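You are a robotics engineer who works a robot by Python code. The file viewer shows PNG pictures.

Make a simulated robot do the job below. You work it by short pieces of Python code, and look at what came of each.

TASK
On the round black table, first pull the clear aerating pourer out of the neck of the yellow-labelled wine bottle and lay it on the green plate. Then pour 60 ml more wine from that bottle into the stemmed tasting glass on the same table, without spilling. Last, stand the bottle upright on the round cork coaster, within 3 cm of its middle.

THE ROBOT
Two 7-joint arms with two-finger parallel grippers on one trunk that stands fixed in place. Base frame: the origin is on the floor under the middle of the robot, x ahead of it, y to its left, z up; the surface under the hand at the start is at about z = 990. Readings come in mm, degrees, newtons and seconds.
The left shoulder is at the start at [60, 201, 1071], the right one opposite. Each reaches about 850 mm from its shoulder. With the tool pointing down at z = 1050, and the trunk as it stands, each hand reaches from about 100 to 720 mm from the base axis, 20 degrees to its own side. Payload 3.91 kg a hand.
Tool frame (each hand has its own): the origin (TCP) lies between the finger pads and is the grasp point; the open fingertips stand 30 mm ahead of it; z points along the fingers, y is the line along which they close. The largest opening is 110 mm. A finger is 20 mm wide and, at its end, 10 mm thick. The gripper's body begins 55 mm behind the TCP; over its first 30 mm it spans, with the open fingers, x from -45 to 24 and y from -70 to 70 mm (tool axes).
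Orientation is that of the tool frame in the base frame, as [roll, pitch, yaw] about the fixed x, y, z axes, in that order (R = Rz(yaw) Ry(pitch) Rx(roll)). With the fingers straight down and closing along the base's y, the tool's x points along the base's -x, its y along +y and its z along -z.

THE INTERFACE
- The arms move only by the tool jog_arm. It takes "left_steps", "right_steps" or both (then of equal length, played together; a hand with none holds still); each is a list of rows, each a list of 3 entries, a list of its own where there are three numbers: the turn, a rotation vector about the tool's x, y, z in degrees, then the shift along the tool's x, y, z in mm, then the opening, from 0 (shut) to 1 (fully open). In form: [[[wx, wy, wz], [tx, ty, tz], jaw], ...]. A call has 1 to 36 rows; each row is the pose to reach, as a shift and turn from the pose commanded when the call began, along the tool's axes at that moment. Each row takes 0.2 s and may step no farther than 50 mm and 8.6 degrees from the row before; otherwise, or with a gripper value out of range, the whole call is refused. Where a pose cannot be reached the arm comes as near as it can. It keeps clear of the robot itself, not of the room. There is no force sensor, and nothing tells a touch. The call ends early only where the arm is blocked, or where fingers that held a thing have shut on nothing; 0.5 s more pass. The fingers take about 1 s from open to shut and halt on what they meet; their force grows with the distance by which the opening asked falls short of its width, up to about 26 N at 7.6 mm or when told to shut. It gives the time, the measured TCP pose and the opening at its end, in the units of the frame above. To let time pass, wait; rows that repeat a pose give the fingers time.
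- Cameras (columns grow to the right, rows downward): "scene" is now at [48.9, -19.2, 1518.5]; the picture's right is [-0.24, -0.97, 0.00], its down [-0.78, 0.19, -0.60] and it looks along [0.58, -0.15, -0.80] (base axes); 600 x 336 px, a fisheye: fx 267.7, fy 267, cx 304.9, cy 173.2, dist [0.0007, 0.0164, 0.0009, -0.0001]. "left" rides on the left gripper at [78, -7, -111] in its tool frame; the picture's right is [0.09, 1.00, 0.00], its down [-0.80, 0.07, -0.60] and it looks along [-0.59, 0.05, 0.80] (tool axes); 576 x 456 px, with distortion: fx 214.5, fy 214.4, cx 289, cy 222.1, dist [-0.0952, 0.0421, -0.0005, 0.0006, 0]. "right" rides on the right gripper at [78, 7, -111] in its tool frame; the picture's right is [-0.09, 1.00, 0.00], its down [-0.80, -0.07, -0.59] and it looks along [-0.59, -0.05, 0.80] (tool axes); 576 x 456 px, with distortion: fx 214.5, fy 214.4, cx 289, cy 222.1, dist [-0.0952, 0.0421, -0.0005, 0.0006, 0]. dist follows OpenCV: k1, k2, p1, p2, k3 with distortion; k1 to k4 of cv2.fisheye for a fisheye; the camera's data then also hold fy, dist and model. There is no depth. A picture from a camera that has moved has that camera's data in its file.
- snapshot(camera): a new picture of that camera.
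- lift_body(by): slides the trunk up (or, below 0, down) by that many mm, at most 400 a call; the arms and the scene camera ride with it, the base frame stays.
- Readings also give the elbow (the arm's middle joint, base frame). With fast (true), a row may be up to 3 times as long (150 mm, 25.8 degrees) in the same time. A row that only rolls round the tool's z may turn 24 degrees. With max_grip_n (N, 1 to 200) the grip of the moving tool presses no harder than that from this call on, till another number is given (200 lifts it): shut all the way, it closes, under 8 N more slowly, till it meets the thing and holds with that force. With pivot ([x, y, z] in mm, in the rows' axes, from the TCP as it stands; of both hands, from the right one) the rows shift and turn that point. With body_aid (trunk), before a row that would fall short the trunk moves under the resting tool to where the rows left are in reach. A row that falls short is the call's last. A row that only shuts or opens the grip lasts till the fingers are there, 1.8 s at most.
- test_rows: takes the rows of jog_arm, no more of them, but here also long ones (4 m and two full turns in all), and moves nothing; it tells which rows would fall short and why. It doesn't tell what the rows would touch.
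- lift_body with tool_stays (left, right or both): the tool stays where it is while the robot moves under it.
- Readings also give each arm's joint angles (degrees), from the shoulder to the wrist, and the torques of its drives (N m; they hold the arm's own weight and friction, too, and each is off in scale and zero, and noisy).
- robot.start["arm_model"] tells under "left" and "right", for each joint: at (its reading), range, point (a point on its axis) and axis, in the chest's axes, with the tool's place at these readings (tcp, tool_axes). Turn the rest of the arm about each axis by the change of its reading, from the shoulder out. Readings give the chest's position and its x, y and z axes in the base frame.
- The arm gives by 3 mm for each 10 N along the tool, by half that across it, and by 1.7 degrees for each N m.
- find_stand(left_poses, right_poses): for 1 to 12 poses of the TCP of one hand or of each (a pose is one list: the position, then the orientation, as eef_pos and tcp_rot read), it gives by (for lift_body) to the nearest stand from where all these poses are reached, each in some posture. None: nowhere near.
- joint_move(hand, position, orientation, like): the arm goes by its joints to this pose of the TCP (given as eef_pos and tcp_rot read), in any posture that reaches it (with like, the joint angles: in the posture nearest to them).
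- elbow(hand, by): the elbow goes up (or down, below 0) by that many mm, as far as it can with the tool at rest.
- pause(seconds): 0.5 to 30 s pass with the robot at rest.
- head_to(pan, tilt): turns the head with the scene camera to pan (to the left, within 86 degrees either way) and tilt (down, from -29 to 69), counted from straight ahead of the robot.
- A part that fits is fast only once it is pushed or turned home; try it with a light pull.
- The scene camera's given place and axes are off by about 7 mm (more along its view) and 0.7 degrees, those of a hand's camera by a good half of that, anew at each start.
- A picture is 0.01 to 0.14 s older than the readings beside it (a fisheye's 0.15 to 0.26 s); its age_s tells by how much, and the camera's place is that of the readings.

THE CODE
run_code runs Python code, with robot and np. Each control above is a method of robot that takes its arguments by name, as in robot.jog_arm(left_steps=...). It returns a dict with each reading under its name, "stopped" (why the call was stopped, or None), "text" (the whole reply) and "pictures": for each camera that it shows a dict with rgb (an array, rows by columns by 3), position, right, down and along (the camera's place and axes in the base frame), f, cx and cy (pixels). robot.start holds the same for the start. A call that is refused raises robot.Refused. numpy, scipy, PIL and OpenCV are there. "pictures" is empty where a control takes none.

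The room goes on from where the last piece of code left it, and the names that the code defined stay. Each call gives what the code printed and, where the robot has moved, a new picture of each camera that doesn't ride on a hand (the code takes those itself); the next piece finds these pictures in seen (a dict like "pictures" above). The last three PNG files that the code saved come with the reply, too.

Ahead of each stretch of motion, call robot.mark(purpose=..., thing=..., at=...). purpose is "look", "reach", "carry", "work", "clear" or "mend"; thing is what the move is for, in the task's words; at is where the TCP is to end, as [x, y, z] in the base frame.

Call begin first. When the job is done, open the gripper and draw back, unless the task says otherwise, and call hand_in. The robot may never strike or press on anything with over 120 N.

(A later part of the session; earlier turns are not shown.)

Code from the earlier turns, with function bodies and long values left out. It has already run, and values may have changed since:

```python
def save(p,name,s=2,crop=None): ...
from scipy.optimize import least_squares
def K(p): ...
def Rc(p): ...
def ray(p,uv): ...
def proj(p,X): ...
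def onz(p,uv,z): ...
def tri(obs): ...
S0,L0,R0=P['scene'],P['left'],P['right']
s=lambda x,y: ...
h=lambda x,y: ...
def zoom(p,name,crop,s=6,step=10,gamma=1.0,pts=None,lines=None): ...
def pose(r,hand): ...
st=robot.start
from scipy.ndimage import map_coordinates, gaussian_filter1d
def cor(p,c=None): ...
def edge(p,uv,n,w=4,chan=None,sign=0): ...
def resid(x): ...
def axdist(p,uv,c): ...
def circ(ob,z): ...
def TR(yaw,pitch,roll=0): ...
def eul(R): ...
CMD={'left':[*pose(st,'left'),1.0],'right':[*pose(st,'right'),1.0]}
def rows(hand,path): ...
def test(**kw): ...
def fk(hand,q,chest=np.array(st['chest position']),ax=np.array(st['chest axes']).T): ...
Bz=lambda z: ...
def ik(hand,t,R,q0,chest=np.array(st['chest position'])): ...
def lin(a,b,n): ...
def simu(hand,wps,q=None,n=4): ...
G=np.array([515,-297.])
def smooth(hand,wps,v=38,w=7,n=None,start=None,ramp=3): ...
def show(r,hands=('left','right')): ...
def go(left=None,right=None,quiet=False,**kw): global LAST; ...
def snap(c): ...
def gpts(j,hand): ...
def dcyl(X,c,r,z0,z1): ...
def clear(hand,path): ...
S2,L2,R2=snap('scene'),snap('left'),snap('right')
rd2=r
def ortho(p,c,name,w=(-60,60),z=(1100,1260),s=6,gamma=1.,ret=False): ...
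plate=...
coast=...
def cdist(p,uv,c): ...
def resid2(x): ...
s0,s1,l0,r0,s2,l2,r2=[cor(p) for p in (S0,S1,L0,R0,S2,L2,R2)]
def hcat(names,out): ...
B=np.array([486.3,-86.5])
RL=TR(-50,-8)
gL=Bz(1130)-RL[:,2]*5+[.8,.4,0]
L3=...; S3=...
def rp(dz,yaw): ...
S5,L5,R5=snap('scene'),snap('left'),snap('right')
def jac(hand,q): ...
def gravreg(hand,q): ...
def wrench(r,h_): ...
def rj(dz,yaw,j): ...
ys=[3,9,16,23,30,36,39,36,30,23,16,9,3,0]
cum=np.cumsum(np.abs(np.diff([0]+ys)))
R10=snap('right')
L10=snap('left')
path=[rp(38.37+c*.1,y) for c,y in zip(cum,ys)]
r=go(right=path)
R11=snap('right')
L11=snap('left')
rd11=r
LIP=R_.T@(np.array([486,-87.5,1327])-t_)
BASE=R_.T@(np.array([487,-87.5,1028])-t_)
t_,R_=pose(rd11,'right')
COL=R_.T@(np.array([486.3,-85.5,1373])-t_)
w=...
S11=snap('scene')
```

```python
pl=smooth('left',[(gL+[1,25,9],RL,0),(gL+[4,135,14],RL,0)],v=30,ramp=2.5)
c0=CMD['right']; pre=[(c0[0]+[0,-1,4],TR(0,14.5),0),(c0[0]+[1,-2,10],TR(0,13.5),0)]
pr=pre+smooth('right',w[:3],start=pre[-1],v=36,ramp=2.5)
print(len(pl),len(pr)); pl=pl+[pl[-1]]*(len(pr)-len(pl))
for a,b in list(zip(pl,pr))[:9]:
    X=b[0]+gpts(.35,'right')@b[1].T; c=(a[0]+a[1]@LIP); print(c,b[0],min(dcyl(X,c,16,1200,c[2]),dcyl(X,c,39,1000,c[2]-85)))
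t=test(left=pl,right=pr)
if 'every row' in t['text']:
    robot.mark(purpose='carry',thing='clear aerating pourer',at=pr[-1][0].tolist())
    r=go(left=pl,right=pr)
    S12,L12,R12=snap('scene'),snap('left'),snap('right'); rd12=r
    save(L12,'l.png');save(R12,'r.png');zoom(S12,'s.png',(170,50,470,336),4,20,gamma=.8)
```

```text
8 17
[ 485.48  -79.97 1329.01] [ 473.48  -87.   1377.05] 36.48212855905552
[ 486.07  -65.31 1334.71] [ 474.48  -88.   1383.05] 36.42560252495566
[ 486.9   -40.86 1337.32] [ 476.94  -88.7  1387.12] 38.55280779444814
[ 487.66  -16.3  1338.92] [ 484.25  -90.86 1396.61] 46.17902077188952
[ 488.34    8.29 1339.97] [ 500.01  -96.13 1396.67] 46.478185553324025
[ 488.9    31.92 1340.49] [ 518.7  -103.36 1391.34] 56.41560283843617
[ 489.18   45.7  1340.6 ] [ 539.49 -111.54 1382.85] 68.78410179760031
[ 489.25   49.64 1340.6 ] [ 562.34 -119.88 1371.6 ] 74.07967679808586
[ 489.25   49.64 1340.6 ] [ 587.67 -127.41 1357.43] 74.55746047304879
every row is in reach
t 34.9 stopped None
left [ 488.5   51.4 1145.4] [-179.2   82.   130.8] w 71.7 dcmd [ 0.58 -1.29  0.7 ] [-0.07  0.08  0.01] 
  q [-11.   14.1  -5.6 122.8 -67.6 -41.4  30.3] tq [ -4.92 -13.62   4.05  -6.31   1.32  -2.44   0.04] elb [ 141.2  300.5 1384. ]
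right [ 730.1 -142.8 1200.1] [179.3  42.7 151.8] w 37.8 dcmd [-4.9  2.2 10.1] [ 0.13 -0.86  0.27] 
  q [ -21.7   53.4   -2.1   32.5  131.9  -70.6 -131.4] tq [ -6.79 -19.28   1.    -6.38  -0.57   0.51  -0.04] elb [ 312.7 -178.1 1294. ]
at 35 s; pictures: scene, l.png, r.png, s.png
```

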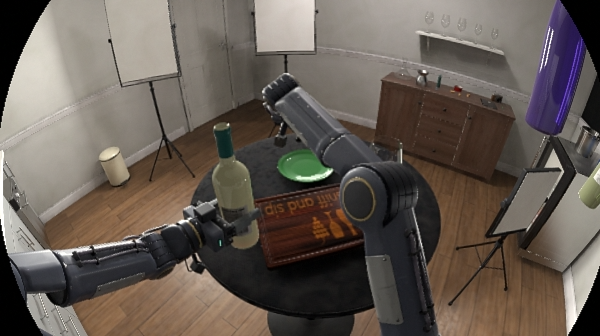

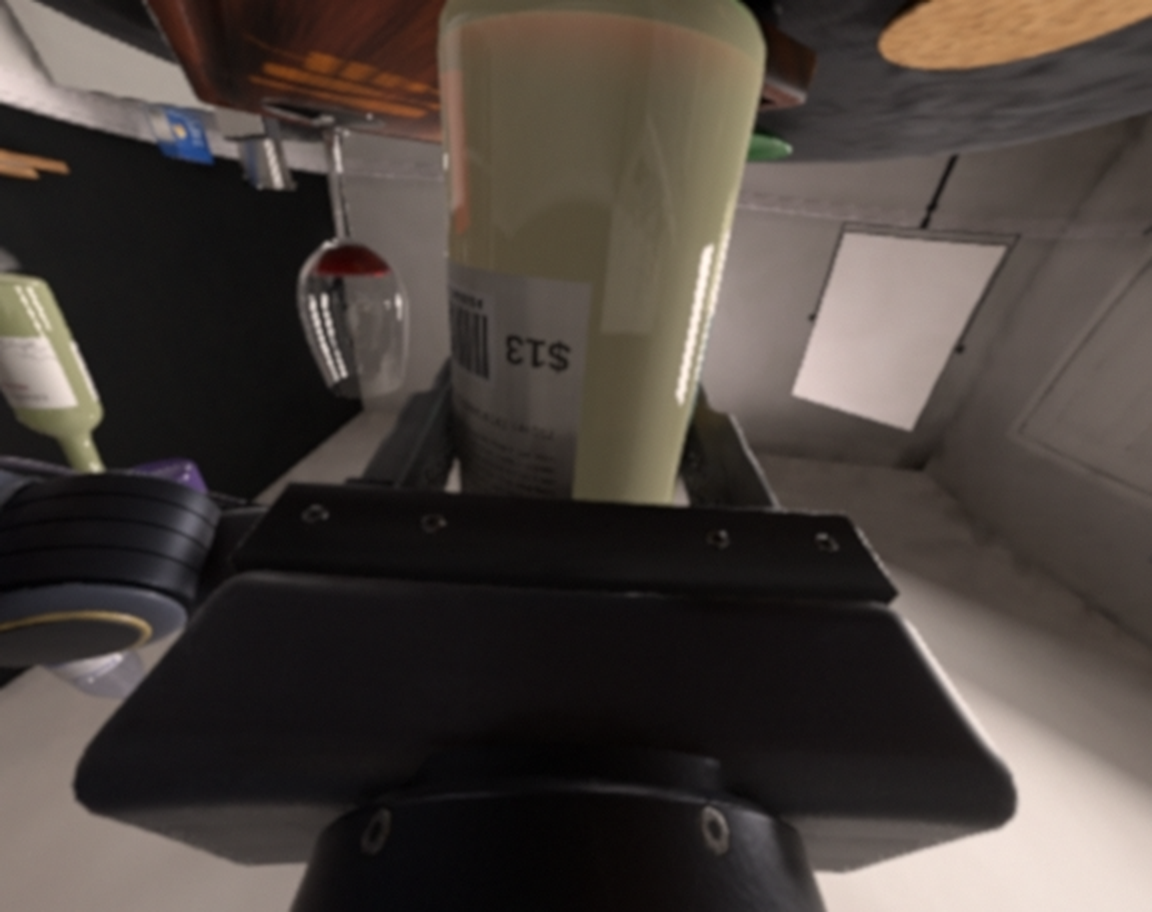

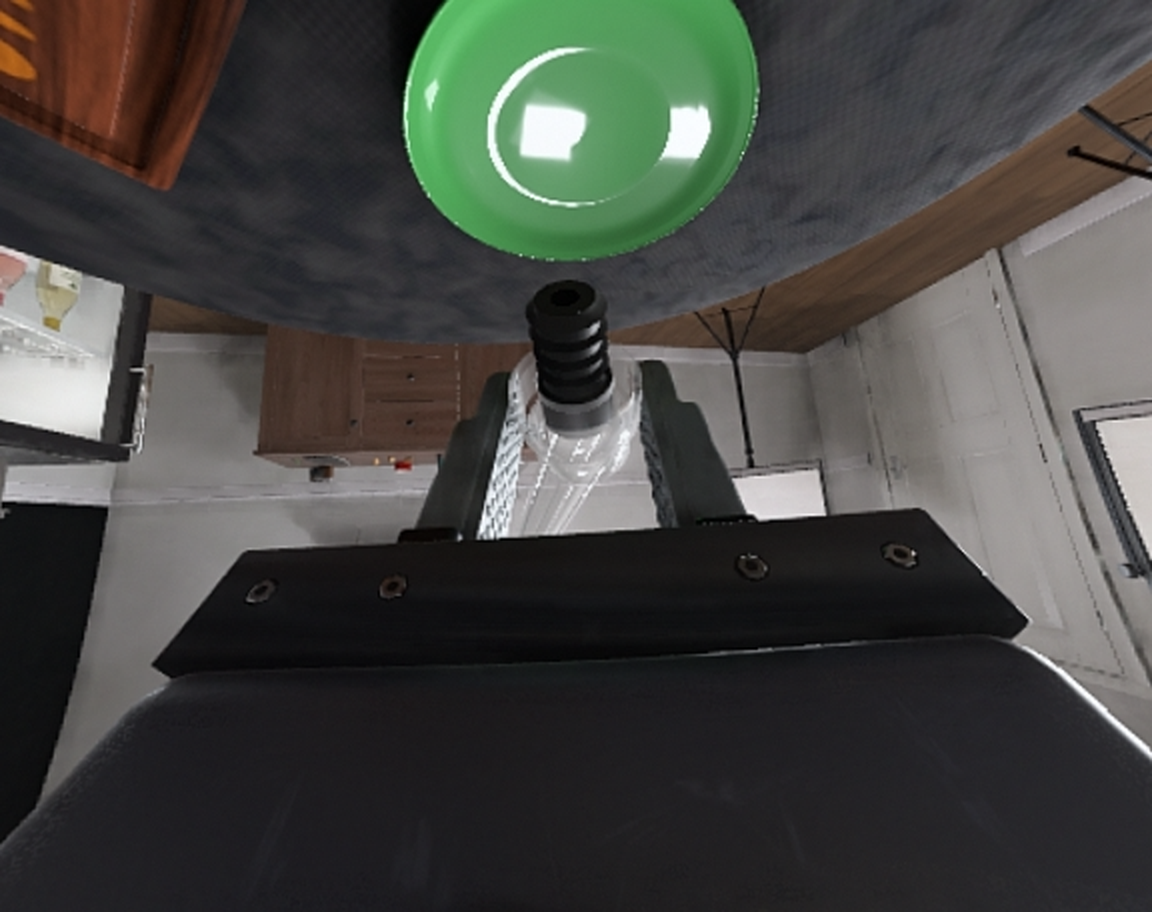

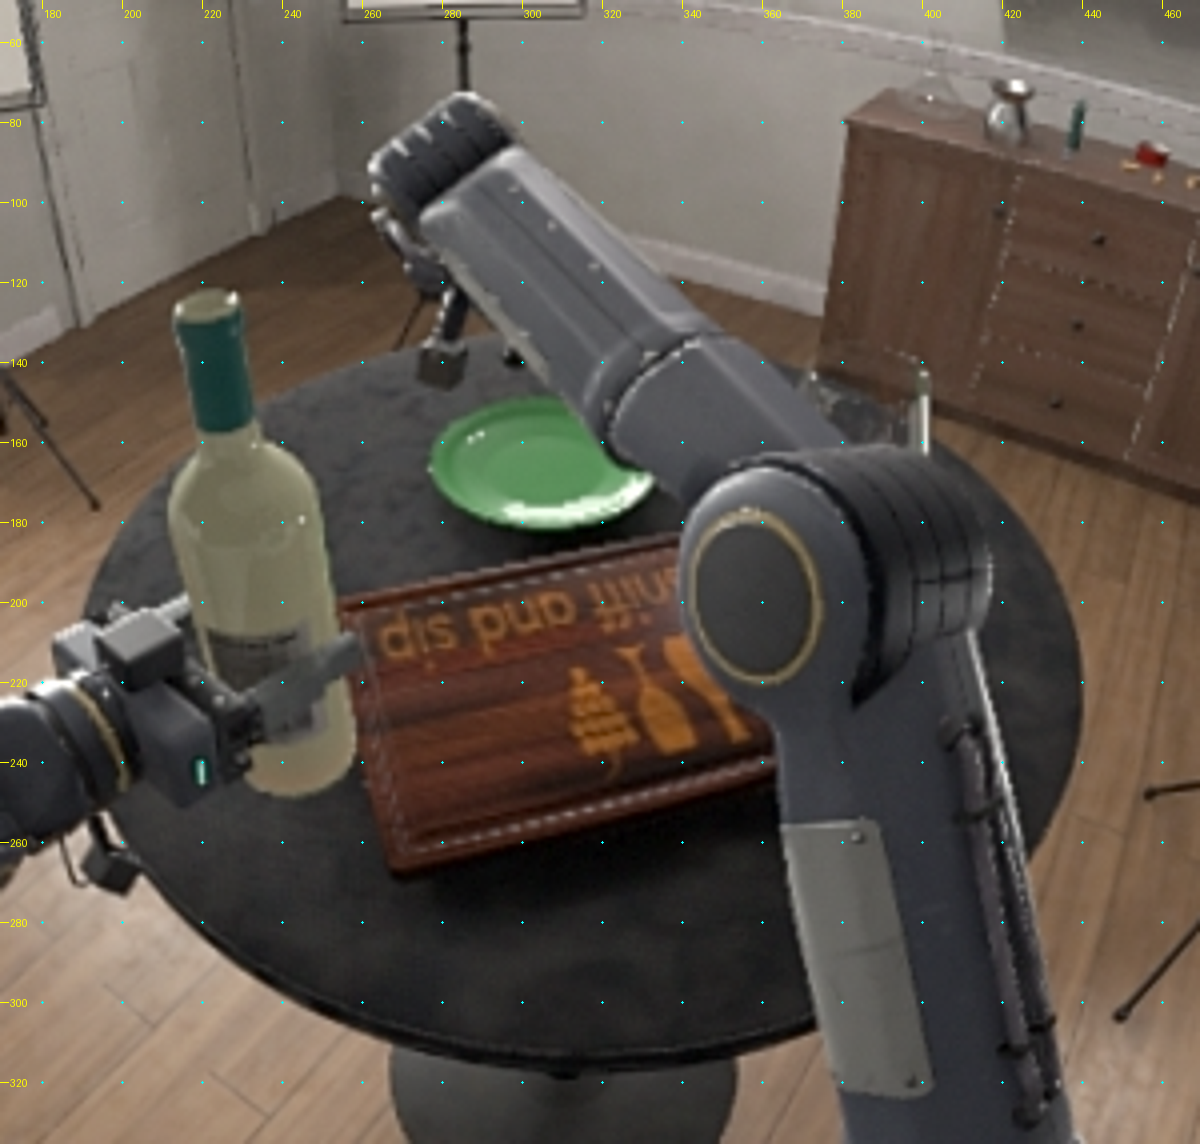

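```python
CMD['right'][:2]=pose(rd12,'right')
def ringobs(p,c,chan,w=3,n=24,minc=25,mask=None):
    q=cor(p);out=[];H,W=p['rgb'].shape[:2];g=p['rgb'].astype(float)@np.array(chan,float)
    for a in np.arange(n)*2*np.pi/n:
        f=lambda a,k=1:proj(q,[c[0]+k*c[3]*np.cos(a),c[1]+k*c[3]*np.sin(a),c[2]])
        uv=f(a);t=f(a+.01)-uv;nn=np.array([t[1],-t[0]]);nn/=np.linalg.norm(nn)
        if nn@(f(a,1.02)-uv)<0: nn=-nn
        if not(w+2<uv[0]<W-w-2 and w+2<uv[1]<H-w-2): continue
        e=edge(p,uv,nn,w,chan,-1);v=[map_coordinates(g,[[(e+k*nn)[1]],[(e+k*nn)[0]]],order=1)[0] for k in(-2,2)]
        if v[0]-v[1]>minc and (mask is None or mask(e)): out.append((p,e))
    return out
def fitring(ob,c0):
    cc={id(p):cor(p) for p,_ in ob}
    s=least_squares(lambda c:[cdist(cc[id(p)],uv,c) for p,uv in ob],c0,loss='soft_l1');print(s.x,len(ob),np.round(s.fun,1));return s.x
c=[811,-174,1007,101]
ob=ringobs(R12,c,[0,1,0],6)+ringobs(S12,c,[0,1,0],2,12,mask=lambda e:e[0]<312 or e[1]>170)+plate
plate2=ob;PLc=fitring(ob,c)
c=[699,79,993,51.5]
ob=ringobs(L12,c,[1,0,-1],6)+ringobs(S3,c,[1,0,0],2,12)+coast
coast2=ob;COc=fitring(ob,c)
r12=cor(R12);l12=cor(L12)
for z in(988,992,996): print(z,circ([(r12,(244,65)),(r12,(290,23)),(r12,(285,103)),(r12,(336,60)),(r12,(258,36)),(r12,(256,92))],z))
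ortho(l12,G,'a.png',(-70,70),(1000,1290),4);ortho(cor(S5),G,'b.png',(-70,70),(1000,1290),4);hcat(['a.png','b.png'],'e.png')
```

```text
[ 816.66 -177.22 1004.9   100.77] 37 [-0.2 -0.3 -0.2  0.  -0.  -0.  -0.3 -0.6 -0.6  0.1  0.3  0.4  0.2  0.2
  0.4  0.2  0.  -0.7 -0.6  0.3  1.3  0.5  0.2 -0.  -0.   0.5 -0.4 -0.3
 -0.6  1.2 -0.7 -0.2 -0.3  0.3  0.3  1.7  0. ]
[694.68  78.7  995.92  50.15] 31 [-0.1 -0.2  0.   0.2  0.2  0.3  0.1  0.1  0.  -0.   0.1 -0.1 -0.1 -0.
 -0.1 -0.2 -0.2 -0.2  0.  -0.2 -0.3 -0.4  0.2 -0.8  0.4  0.2  0.4 -0.4
  0.5 -0.7  0.2]
988 (array([ 820.75, -178.14,   55.6 ]), array([ 0.77, -0.99, -0.66,  0.76,  0.05,  0.07]))
992 (array([ 817.46, -176.52,   54.66]), array([ 0.76, -0.97, -0.65,  0.75,  0.05,  0.07]))
996 (array([ 814.17, -174.9 ,   53.71]), array([ 0.74, -0.96, -0.64,  0.74,  0.05,  0.07]))
a.png cam [ 405.53  143.44 1084.85] dist 453.84312538779534
b.png cam [  57.52  -17.49 1547.41] dist 536.1068746068785
at 35 s; pictures: e.png
```

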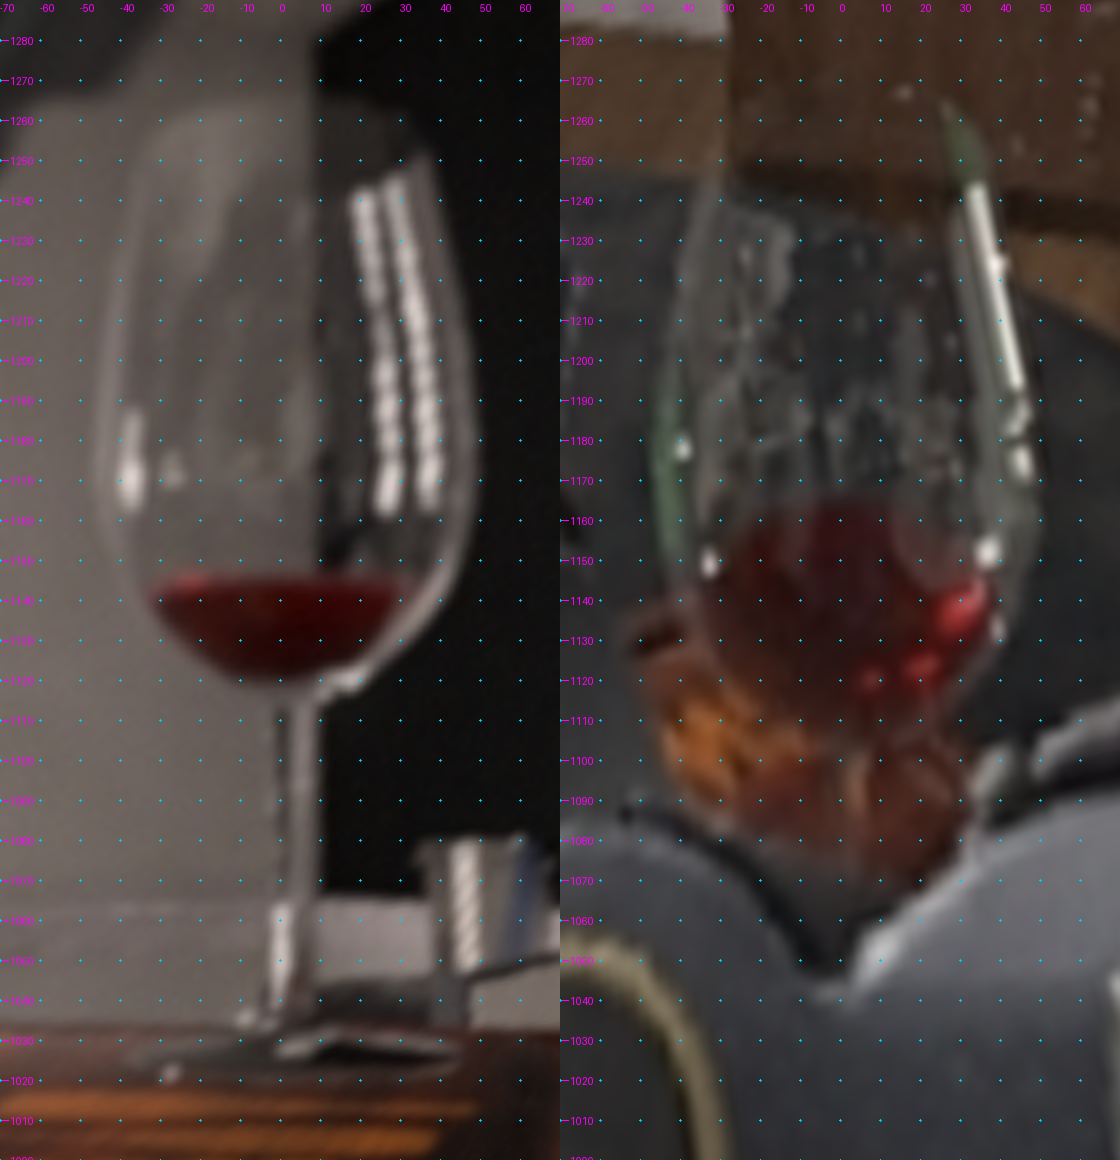

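```python
pr=smooth('right',[([774,-154,1090],TR(-28,-53),0),([787,-159,1031],TR(-28,-55),0)],v=32,ramp=3)
t=test(right=pr); simu('right',[pr[-1]],n=6)
if 'every row' in t['text']:
    robot.mark(purpose='carry',thing='clear aerating pourer',at=pr[-1][0].tolist())
    r=go(right=pr);print(wrench(rd12,'right'),wrench(r,'right'))
    S13,L13,R13=snap('scene'),snap('left'),snap('right'); rd13=r
    save(L13,'l.png');save(R13,'r.png');zoom(S13,'s.png',(220,80,440,260),5,20,gamma=.8)
```

```text
every row is in reach
[ -12.   74.    1.   17.  136.  -67. -136.] err 0.0 elbow [ 378. -168. 1181.] wrist [ 683. -104. 1199.]
t 37.0 stopped None
right [ 787.9 -159.9 1032.4] [179.8  35.2 151.7] w 37.8 dcmd [ 0.9 -0.9  1.4] [ 0.05 -0.25 -0.18] 
  q [ -11.6   72.6    4.1   19.1  132.5  -66.5 -134.5] tq [ -6.59 -17.97   1.2   -4.17   0.1   -0.1    0.03] elb [ 377.2 -174.6 1185.4]
[-11.99  -3.11  -3.11   0.27  -2.11   1.17] [-12.62  -1.71  -6.52   0.36  -2.04   0.86]
at 37 s; pictures: scene, l.png, r.png, s.png
```

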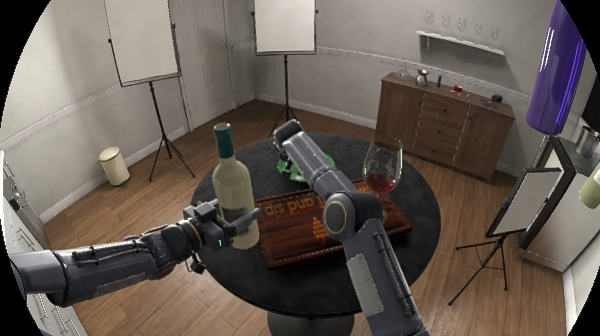

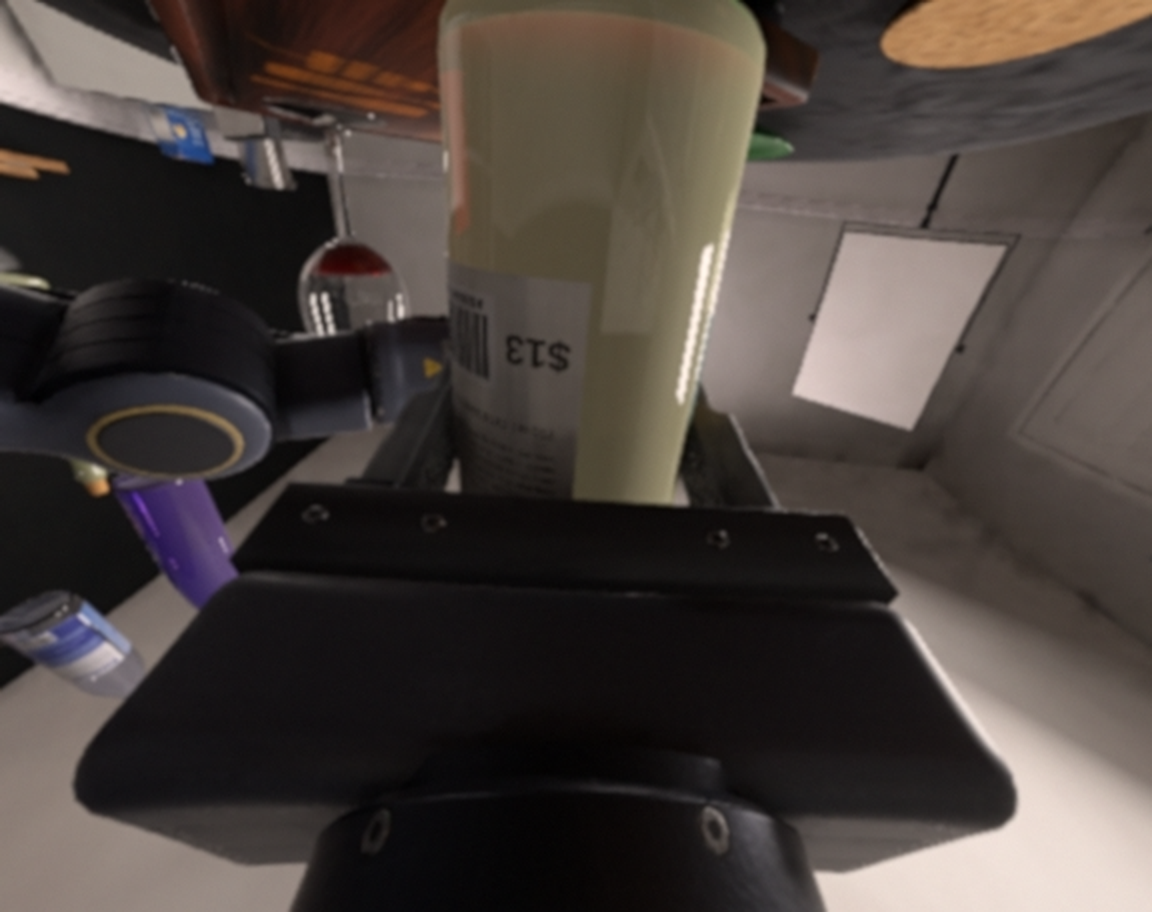

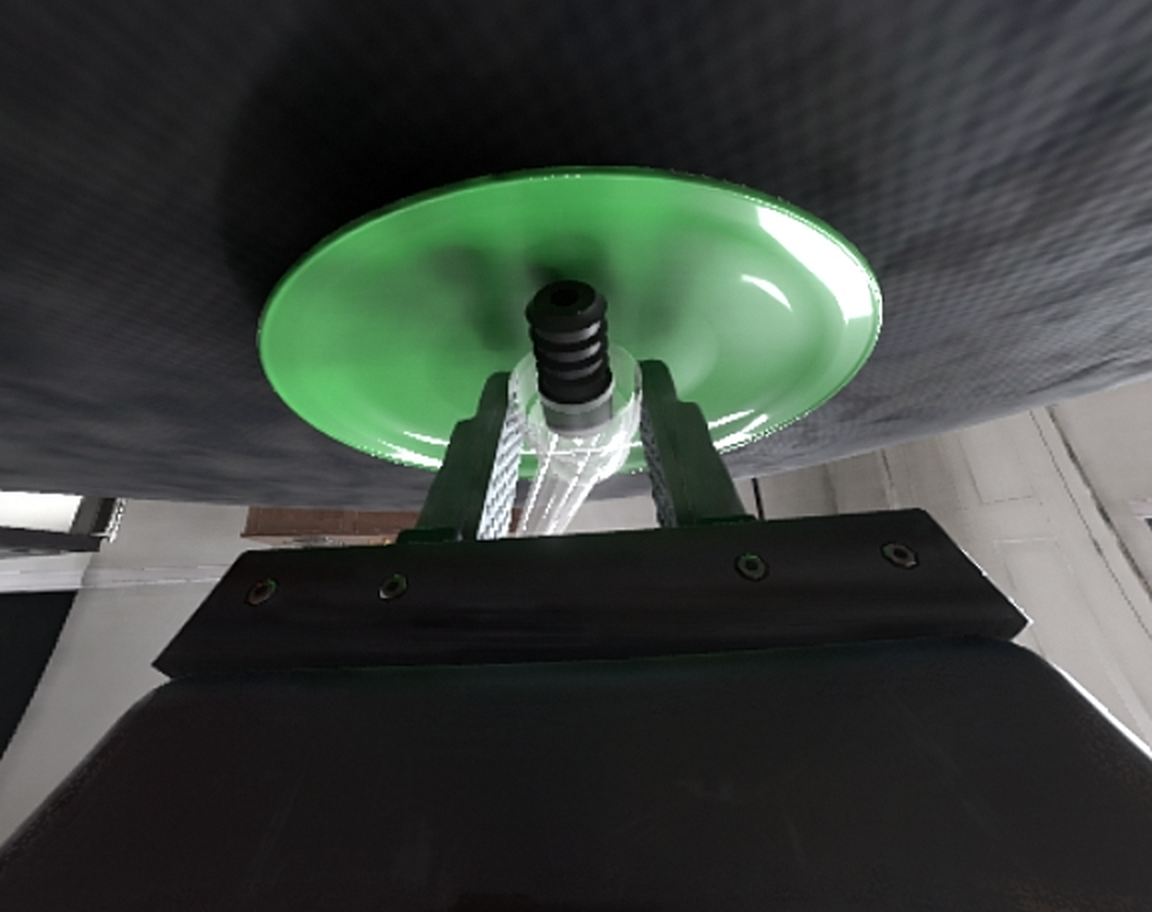

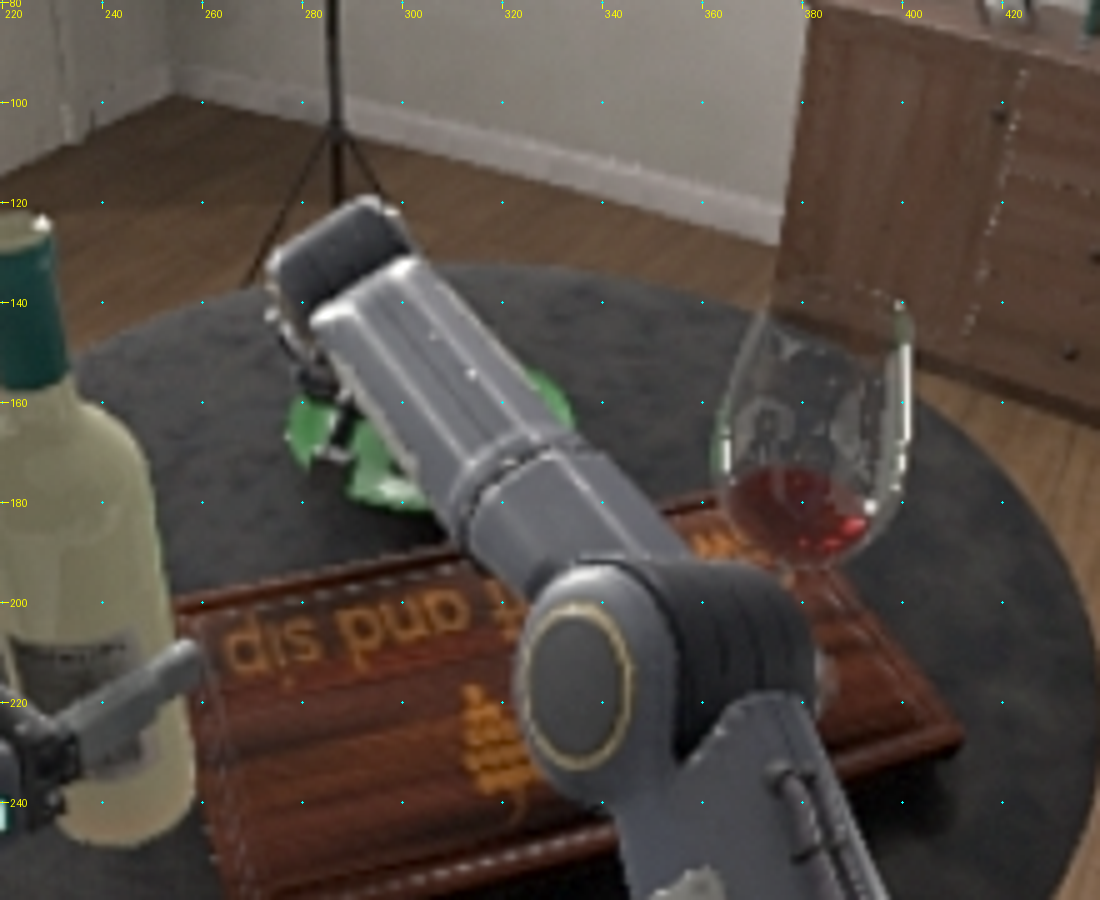

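```python
PLc=fitring(plate2+ringobs(R13,PLc,[-1,1,0],6),PLc)
t_,R_=pose(rd13,'right');print(t_+R_@COL,t_+R_@[40,0,3.4])
RO=TR(25,-8); tO=np.array([418,-342,1207.])
s_=(CMD['right'][0]+[0,0,-3],CMD['right'][1],.62)
wa=[([776,-153,1075],TR(-28,-54),.62),([745,-146,1160],TR(-27,-49),.7)]
wb=[([590,-135,1305],TR(-14,-26),.8),([440,-175,1315],TR(-2,-11),.9),([400,-275,1265],TR(14,-8),1),(tO,RO,1)]
pa=smooth('right',wa,start=s_,v=36);pb=smooth('right',wb,start=pa[-1],v=42)
print(len(pa),len(pb));test(right=[s_]+pa+pb);simu('right',wa+wb,n=6)
Bsave=B.copy();B=np.array([490,50.]);clear('right',pa+pb);B=Bsave
```

```text
[ 814.89 -176.79 1008.07   99.15] 52 [-0.5 -0.5 -0.3  0.1  0.3  0.6  0.6 -0.1 -0.4  0.   0.   0.  -0.2 -0.3
  0.  -0.1 -0.3 -0.9 -0.7  0.3  1.8  1.2  0.9  0.7  0.7  0.4  1.   1.2
 -1.5  1.6 -0.3 -0.4 -0.4  1.   0.1  2.5 -0.4  0.1  0.   0.3  0.3 -1.
 -0.2 -0.1 -0.8 -0.9  0.5  1.3  1.5  1.6 -5.2  0.5]
[ 787.31 -159.14 1017.64] [ 760.85 -145.32 1006.56]
7 18
right hand would fall short: row 26 (row 26: joint 2, 7 at its end (1 is at the shoulder); short by 5.0 mm and 1.0 degrees; another posture of the arm reaches the last pose; with body_aid the robot looks for a place from which the rows are in reach)
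[ -14.   70.    4.   19.  132.  -70. -135.] err 0.0 elbow [ 368. -170. 1206.] wrist [ 670.  -96. 1241.]
[ -18.   57.    2.   31.  130.  -69. -132.] err 0.0 elbow [ 331. -179. 1272.] wrist [ 625.  -85. 1315.]
[ -32.   18.   -1.   82.  107.  -52. -113.] err 0.0 elbow [ 148. -259. 1392.] wrist [ 411.  -90. 1395.]
[ -35.  -14.    0.  118.   89.  -40. -101.] err 0.0 elbow [  -8. -358. 1362.] wrist [ 239. -168. 1354.]
[ -52.  -41.  -33.  127.  107.  -19. -147.] err 0.1 elbow [ -78. -452. 1250.] wrist [ 203. -324. 1293.]
[ -93.  -84.  -38.  120.   95.  -62. -172.] err 5.2 elbow [  76. -528.  989.] wrist [ 232. -422. 1237.]
right bottle,glass,ground [59.7  27.7  14.48] [10 19  0]
at 37 s; pictures: scene
```

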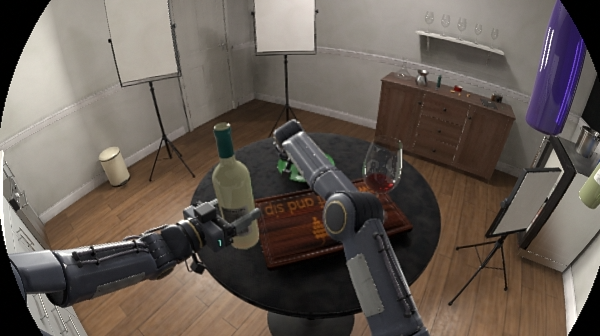

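```python
RO=TR(22,-4); tO=np.array([515-110*np.cos(np.radians(22)),-297-110*np.sin(np.radians(22)),1215.])
wb=[([600,-135,1295],TR(-17,-22),.8),([455,-160,1320],TR(-7,1),.9),([395,-255,1285],TR(7,7),1),(tO,RO,1)]
pb=smooth('right',wb,start=pa[-1],v=42)
print(len(pa),len(pb));test(right=[s_]+pa+pb);simu('right',wa+wb,n=6)
Bsave=B.copy();B=np.array([490,50.]);clear('right',pa+pb);B=Bsave
```

```text
7 18
every row is in reach
[ -14.   70.    4.   19.  132.  -70. -135.] err 0.0 elbow [ 368. -170. 1206.] wrist [ 670.  -96. 1241.]
[ -18.   57.    2.   31.  130.  -69. -132.] err 0.0 elbow [ 331. -179. 1272.] wrist [ 625.  -85. 1315.]
[ -35.   20.   -5.   84.  100.  -51. -104.] err 0.0 elbow [ 156. -247. 1392.] wrist [ 418.  -79. 1372.]
[-40.  -8.  -2. 122.  63. -51. -75.] err 0.0 elbow [  26. -342. 1376.] wrist [ 252. -135. 1316.]
[-46. -37. -28. 136.  30. -24. -66.] err 0.0 elbow [ -81. -429. 1277.] wrist [ 193. -280. 1260.]
[-52. -45. -57. 123.  19.  14. -75.] err 0.0 elbow [ -85. -461. 1231.] wrist [ 223. -415. 1229.]
right bottle,glass,ground [53.41 35.75 14.48] [10 20  0]
at 37 s; pictures: scene
```

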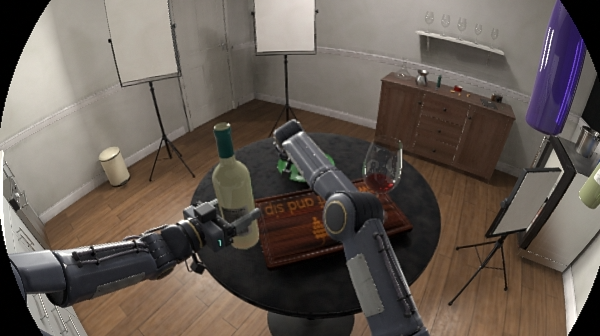

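```python
print('purple',tri([(cor(L3),(82,272)),(cor(S3),(542,127))]))
print('green bottle',tri([(cor(L2),(33,146)),(cor(L3),(-2,155)),(cor(S3),(590,200))]))
print('can',tri([(cor(L2),(47,310)),(cor(L13),(17,305))]))
robot.mark(purpose='carry',thing='clear aerating pourer',at=s_[0].tolist())
r=go(right=[(s_[0],s_[1],0)])
robot.mark(purpose='clear',thing='clear aerating pourer',at=pa[-1][0].tolist())
r=go(right=[s_]+pa)
S14,R14=snap('scene'),snap('right'); rd14=r
save(R14,'r.png');zoom(S14,'s.png',(220,80,440,260),5,20,gamma=.8)
```

```text
purple (array([ 299.9 , -509.23, 1400.47]), [array([-2.4, -0.4]), array([-1. , -1.8])])
green bottle (array([ 209.27, -825.91, 1223.99]), [array([ 2.5, -0.9]), array([-9.1, -0.8]), array([-0.4, -2.2])])
can (array([  86.14, -714.59, 1694.31]), [array([-0.3,  0.4]), array([ 0.4, -0.4])])
t 37.4 stopped None
right [ 788.  -159.9 1032.3] [179.6  35.2 151.8] w 37.8 dcmd [ 1.  -0.9  4.3] [ 0.19 -0.33  0.03] 
  q [ -11.6   72.8    4.3   18.8  132.4  -66.5 -134.6] tq [ -4.96 -14.78   0.96  -2.12   0.37  -0.18   0.01] elb [ 375.6 -174.7 1186. ]
t 39.9 stopped None
right [ 748.8 -148.1 1152.5] [-179.8   40.4  153. ] w 75.2 dcmd [ 3.8 -2.1 -7.5] [ 0.14  0.6  -0.13] 
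  q [ -19.    57.8   -1.5   30.9  133.1  -68.6 -132.4] tq [ -6.72 -19.47   1.08  -6.41  -0.45   0.39  -0.04] elb [ 330.  -176.5 1270.6]
at 40 s; pictures: scene, r.png, s.png
```

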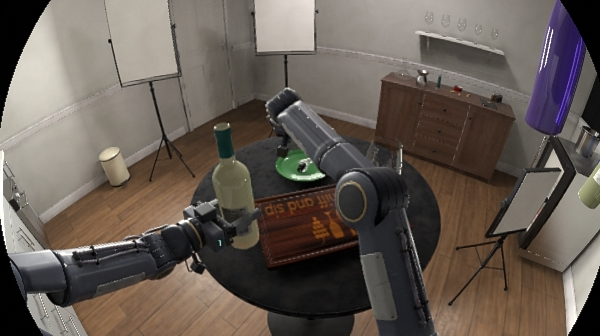

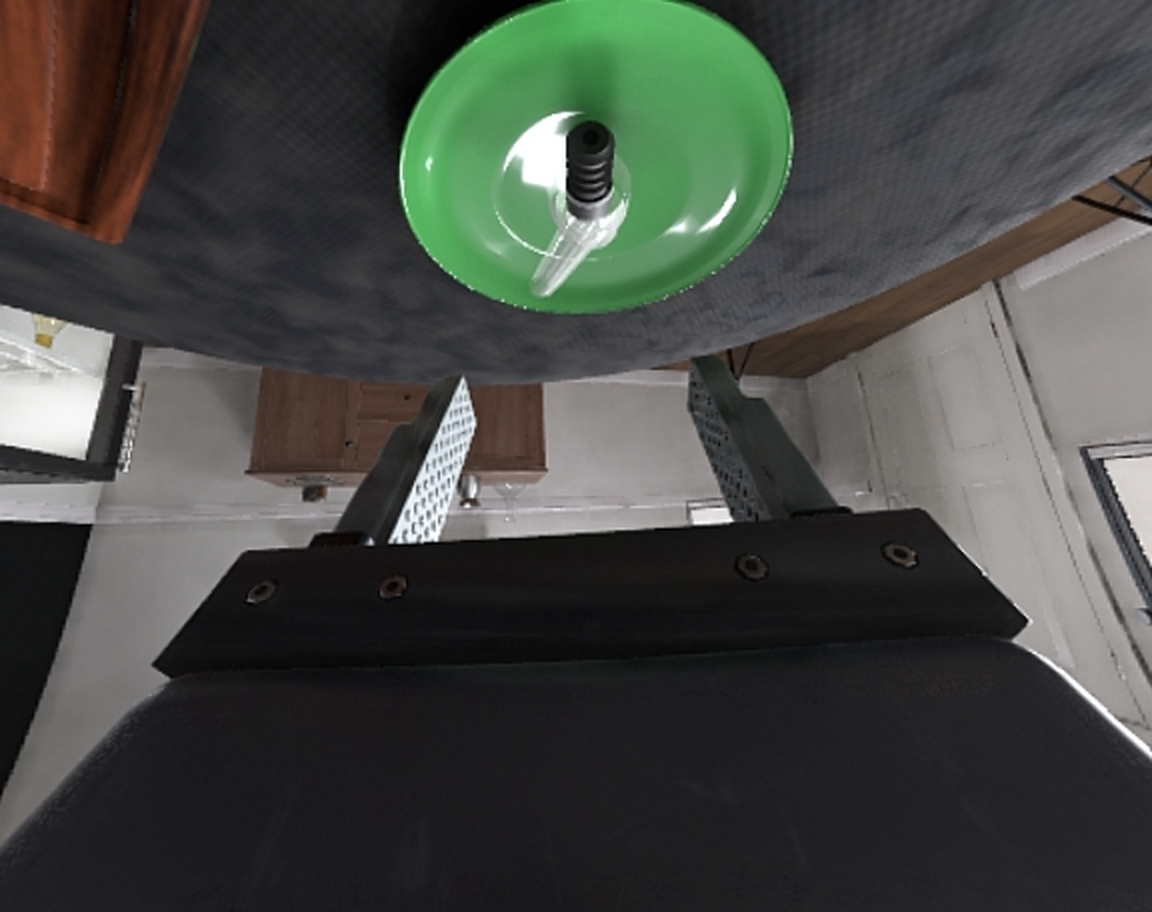

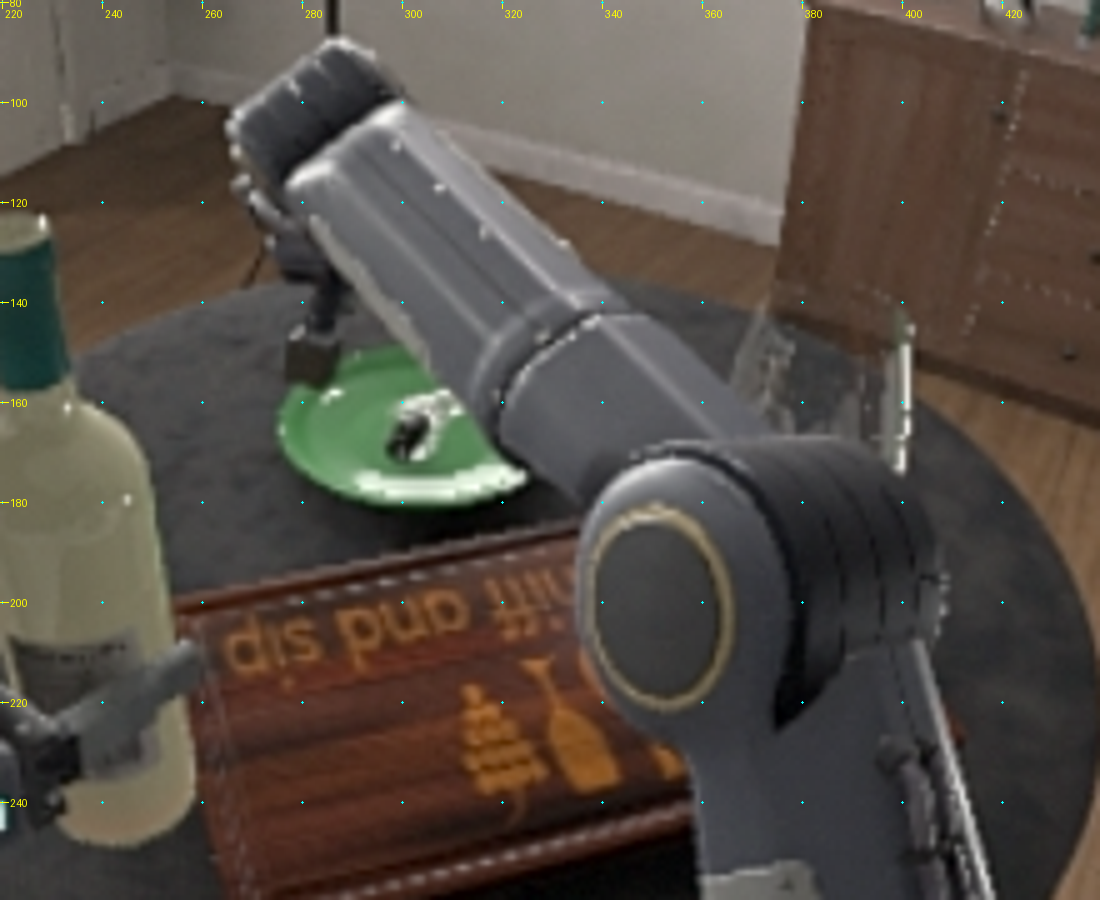

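```python
r=robot.snapshot(camera='right');print(r.keys());print(r['text'])
def toolfromcam(p):
    h_=p['cam'];p0={'left':L0,'right':R0}[h_];t0,R0_=pose(st,h_)
    Mc=R0_.T@Rc(p0);R=Rc(p)@Mc.T;return p['position']-R@np.array([78,7 if h_=='right' else -7,-111]),R
for p,rd in((R2,rd2),(R11,rd11),(R12,rd12),(R13,rd13),(R14,rd14),(snap('right'),rd14)):
    t_,R_=toolfromcam(p);print(t_,eul(R_),rd['right_eef_pos'],rd['right_tcp_rot'])
```

```text
dict_keys(['stopped', 'text', 'taken', 'pictures'])
taken
[ 426.59 -126.75 1306.96] [ 0.66 74.93 33.45] [426.0, -126.5, 1309.2] [0.4, 75.0, 33.3]
[ 471.98  -86.82 1378.39] [ 1.64 74.61  1.96] [472.7, -86.0, 1378.8] [1.0, 74.5, 1.5]
[ 730.56 -143.56 1198.41] [179.31  42.5  151.73] [730.1, -142.8, 1200.1] [179.3, 42.7, 151.8]
[ 786.69 -160.63 1033.08] [179.72  34.95 151.66] [787.9, -159.9, 1032.4] [179.8, 35.2, 151.7]
[ 747.68 -147.35 1152.4 ] [-179.58   40.28  153.  ] [748.8, -148.1, 1152.5] [-179.8, 40.4, 153.0]
[ 747.68 -147.35 1152.4 ] [-179.58   40.28  153.  ] [748.8, -148.1, 1152.5] [-179.8, 40.4, 153.0]
at 40 s; pictures: none, as the robot has not moved
```

```python
t_,R_=pose(rd14,'right');CMD['right'][:2]=t_-[-1,-.3,2],R_
pb=smooth('right',wb,v=42)
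t=test(right=pb)
if 'every row' in t['text']:
    robot.mark(purpose='look',thing='stemmed tasting glass',at=tO.tolist())
    r=go(right=pb)
    S15,L15,R15=snap('scene'),snap('left'),snap('right'); rd15=r
    save(R15,'r.png');zoom(S15,'s.png',(180,80,440,280),5,20,gamma=.8)
    ortho(cor(R15),G,'a.png',(-60,60),(1100,1290),6)
```

```text
every row is in reach
t 44.6 stopped None
right [ 409.7 -338.1 1218.5] [-178.3   85.8 -156.7] w 108.0 dcmd [-3.31  0.11  3.5 ] [-0.19  0.14 -0.4 ] 
  q [-48.1 -42.2 -54.9 123.2  31.6  15.5 -86.2] tq [-0.47  7.55  5.17 -4.44  0.3  -0.17 -0.05] elb [ -91.  -446.9 1248. ]
a.png cam [ 312.15 -371.64 1152.35] dist 216.14326992413694
at 45 s; pictures: scene, r.png, s.png, a.png
```

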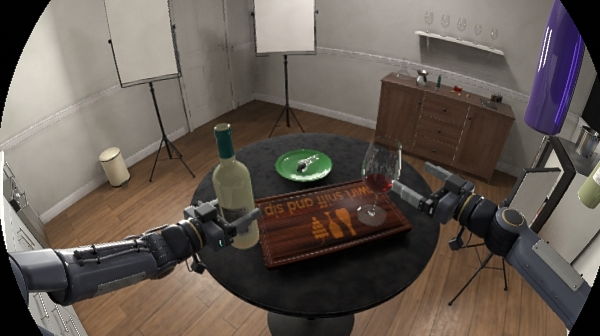

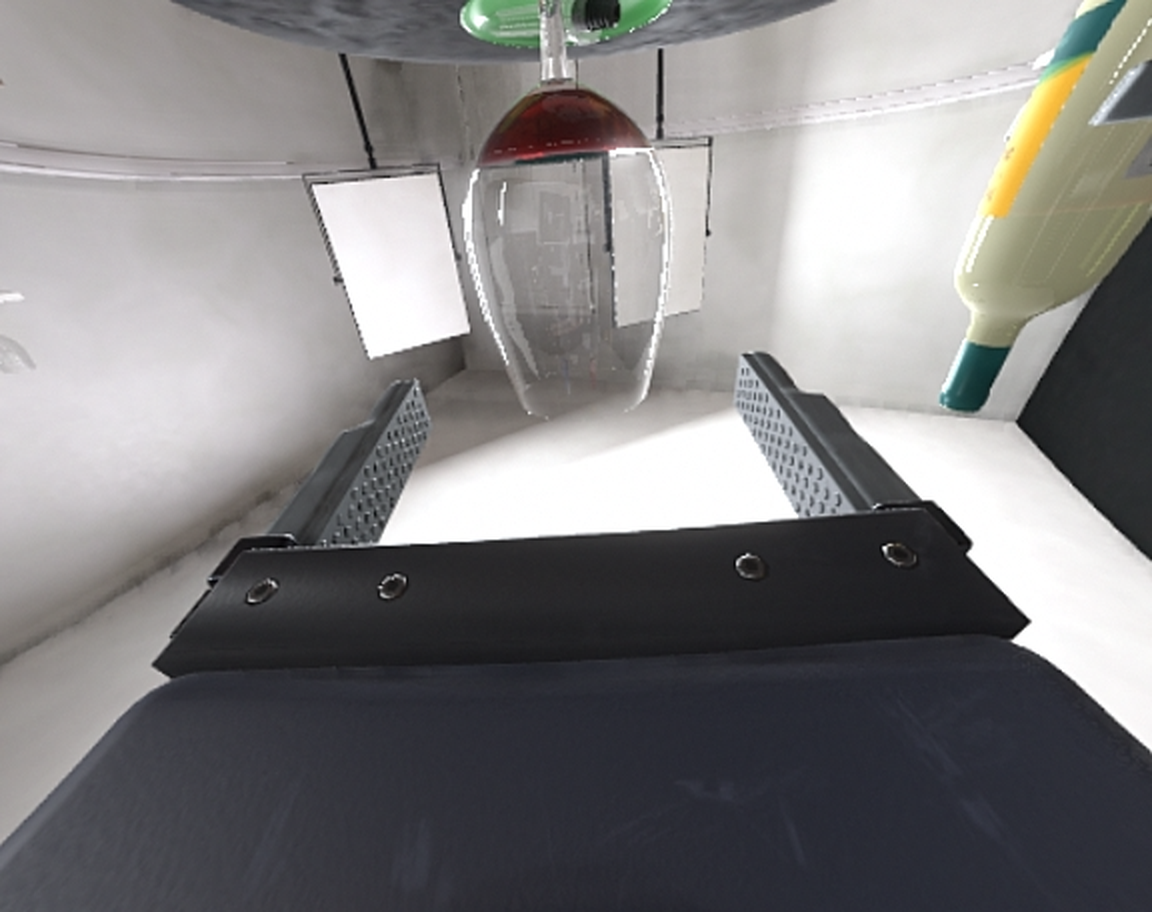

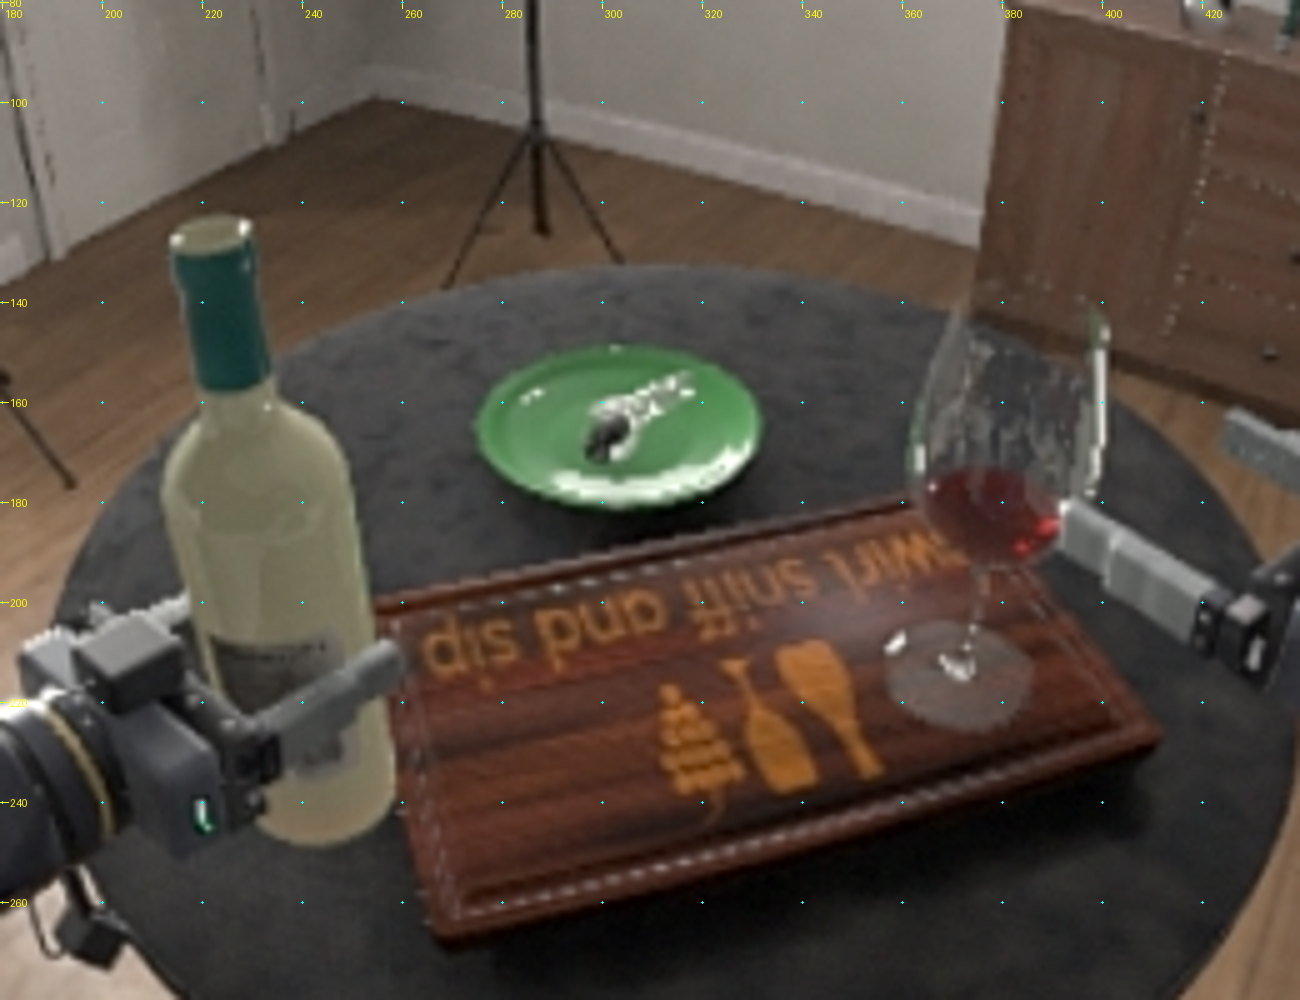

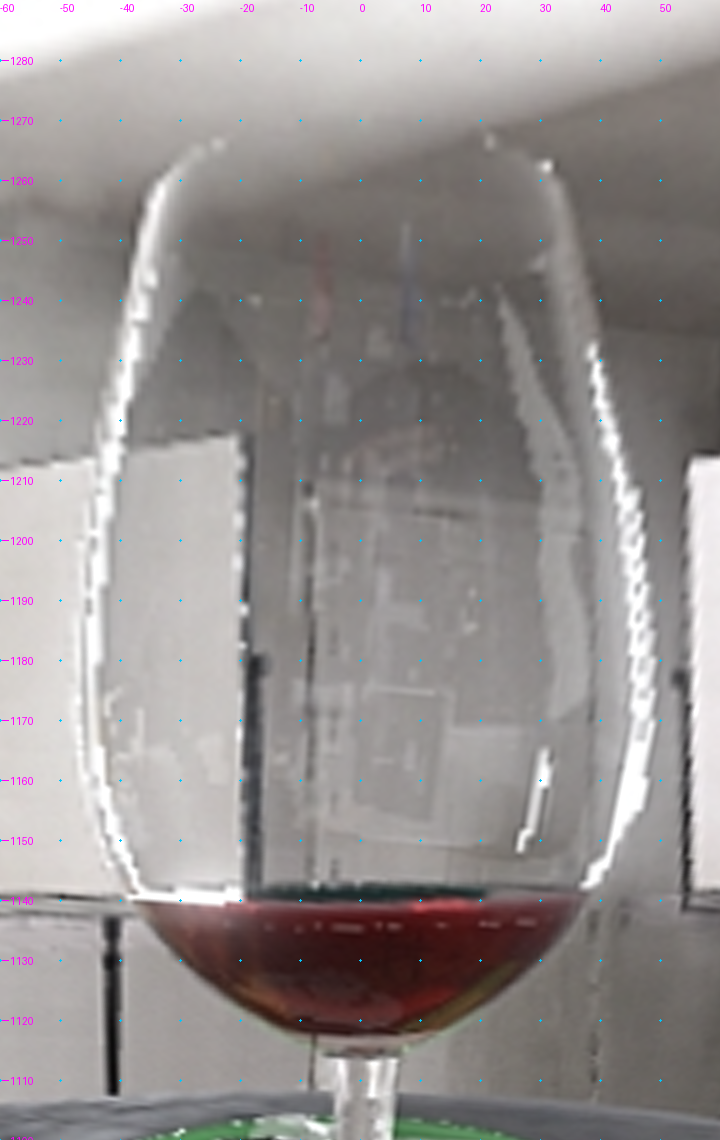

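```python
import time
G=np.array([514.3,-297.3])
t0=time.time();ims=[snap('right') for i in range(4)];print(time.time()-t0,[np.abs(i['rgb'].astype(int)-R15['rgb']).mean() for i in ims])
RA=dict(R15);RA['rgb']=np.mean([i['rgb'] for i in ims+[R15]],0).round().astype(np.uint8);ra=cor(RA)
ortho(ra,G,'a.png',(-60,60),(1110,1180),14)
t_,R_=pose(rd15,'left');Bn=(t_+R_@LIP);print(Bn,t_+R_@BASE)
ortho(ra,Bn[:2],'b.png',(-60,60),(1100,1370),4);ortho(cor(S15),Bn[:2],'c.png',(-60,60),(1100,1370),4);ortho(r2,B,'d.png',(-60,60),(1080,1350),4);hcat(['b.png','c.png','d.png'],'e.png')
zs=np.arange(6,299,1.);ri=np.interp(zs,[0,181,195,205,215,224,232,299],[34.5,34.5,32,27.5,19,12.5,11,10.5])
def Vb(th,head=0):
    th=np.radians(th);d=((299-zs)*np.cos(th)-ri[-1]*np.sin(th)+head)/np.sin(th);u=np.clip(d/ri,-1,1)
    return (ri**2*(np.arccos(-u)+u*np.sqrt(1-u*u))).sum()/1000
print([(a,round(Vb(a))) for a in range(72,90)],np.pi*34.5**2*142/1000,Vb(1))
```

```text
1.4053902626037598 [np.float64(2.2498756294671867), np.float64(10.241476811241066), np.float64(6.19255731197206), np.float64(6.94705114928525)]
a.png cam [ 312.15 -371.64 1152.35] dist 215.3827386163964
[ 488.08   47.96 1341.31] [ 489.42   47.57 1042.31]
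b.png cam [ 312.15 -371.64 1152.35] dist 454.98884775889303
c.png cam [  56.72  -17.99 1548.21] dist 436.37416904443774
d.png cam [ 359.11 -163.11 1212.55] dist 148.4843616882691
[(72, 765), (73, 760), (74, 753), (75, 744), (76, 734), (77, 722), (78, 706), (79, 687), (80, 664), (81, 635), (82, 599), (83, 558), (84, 513), (85, 467), (86, 420), (87, 372), (88, 324), (89, 276)] 530.9778531428057 784.672547571596
at 45 s; pictures: a.png, e.png
```

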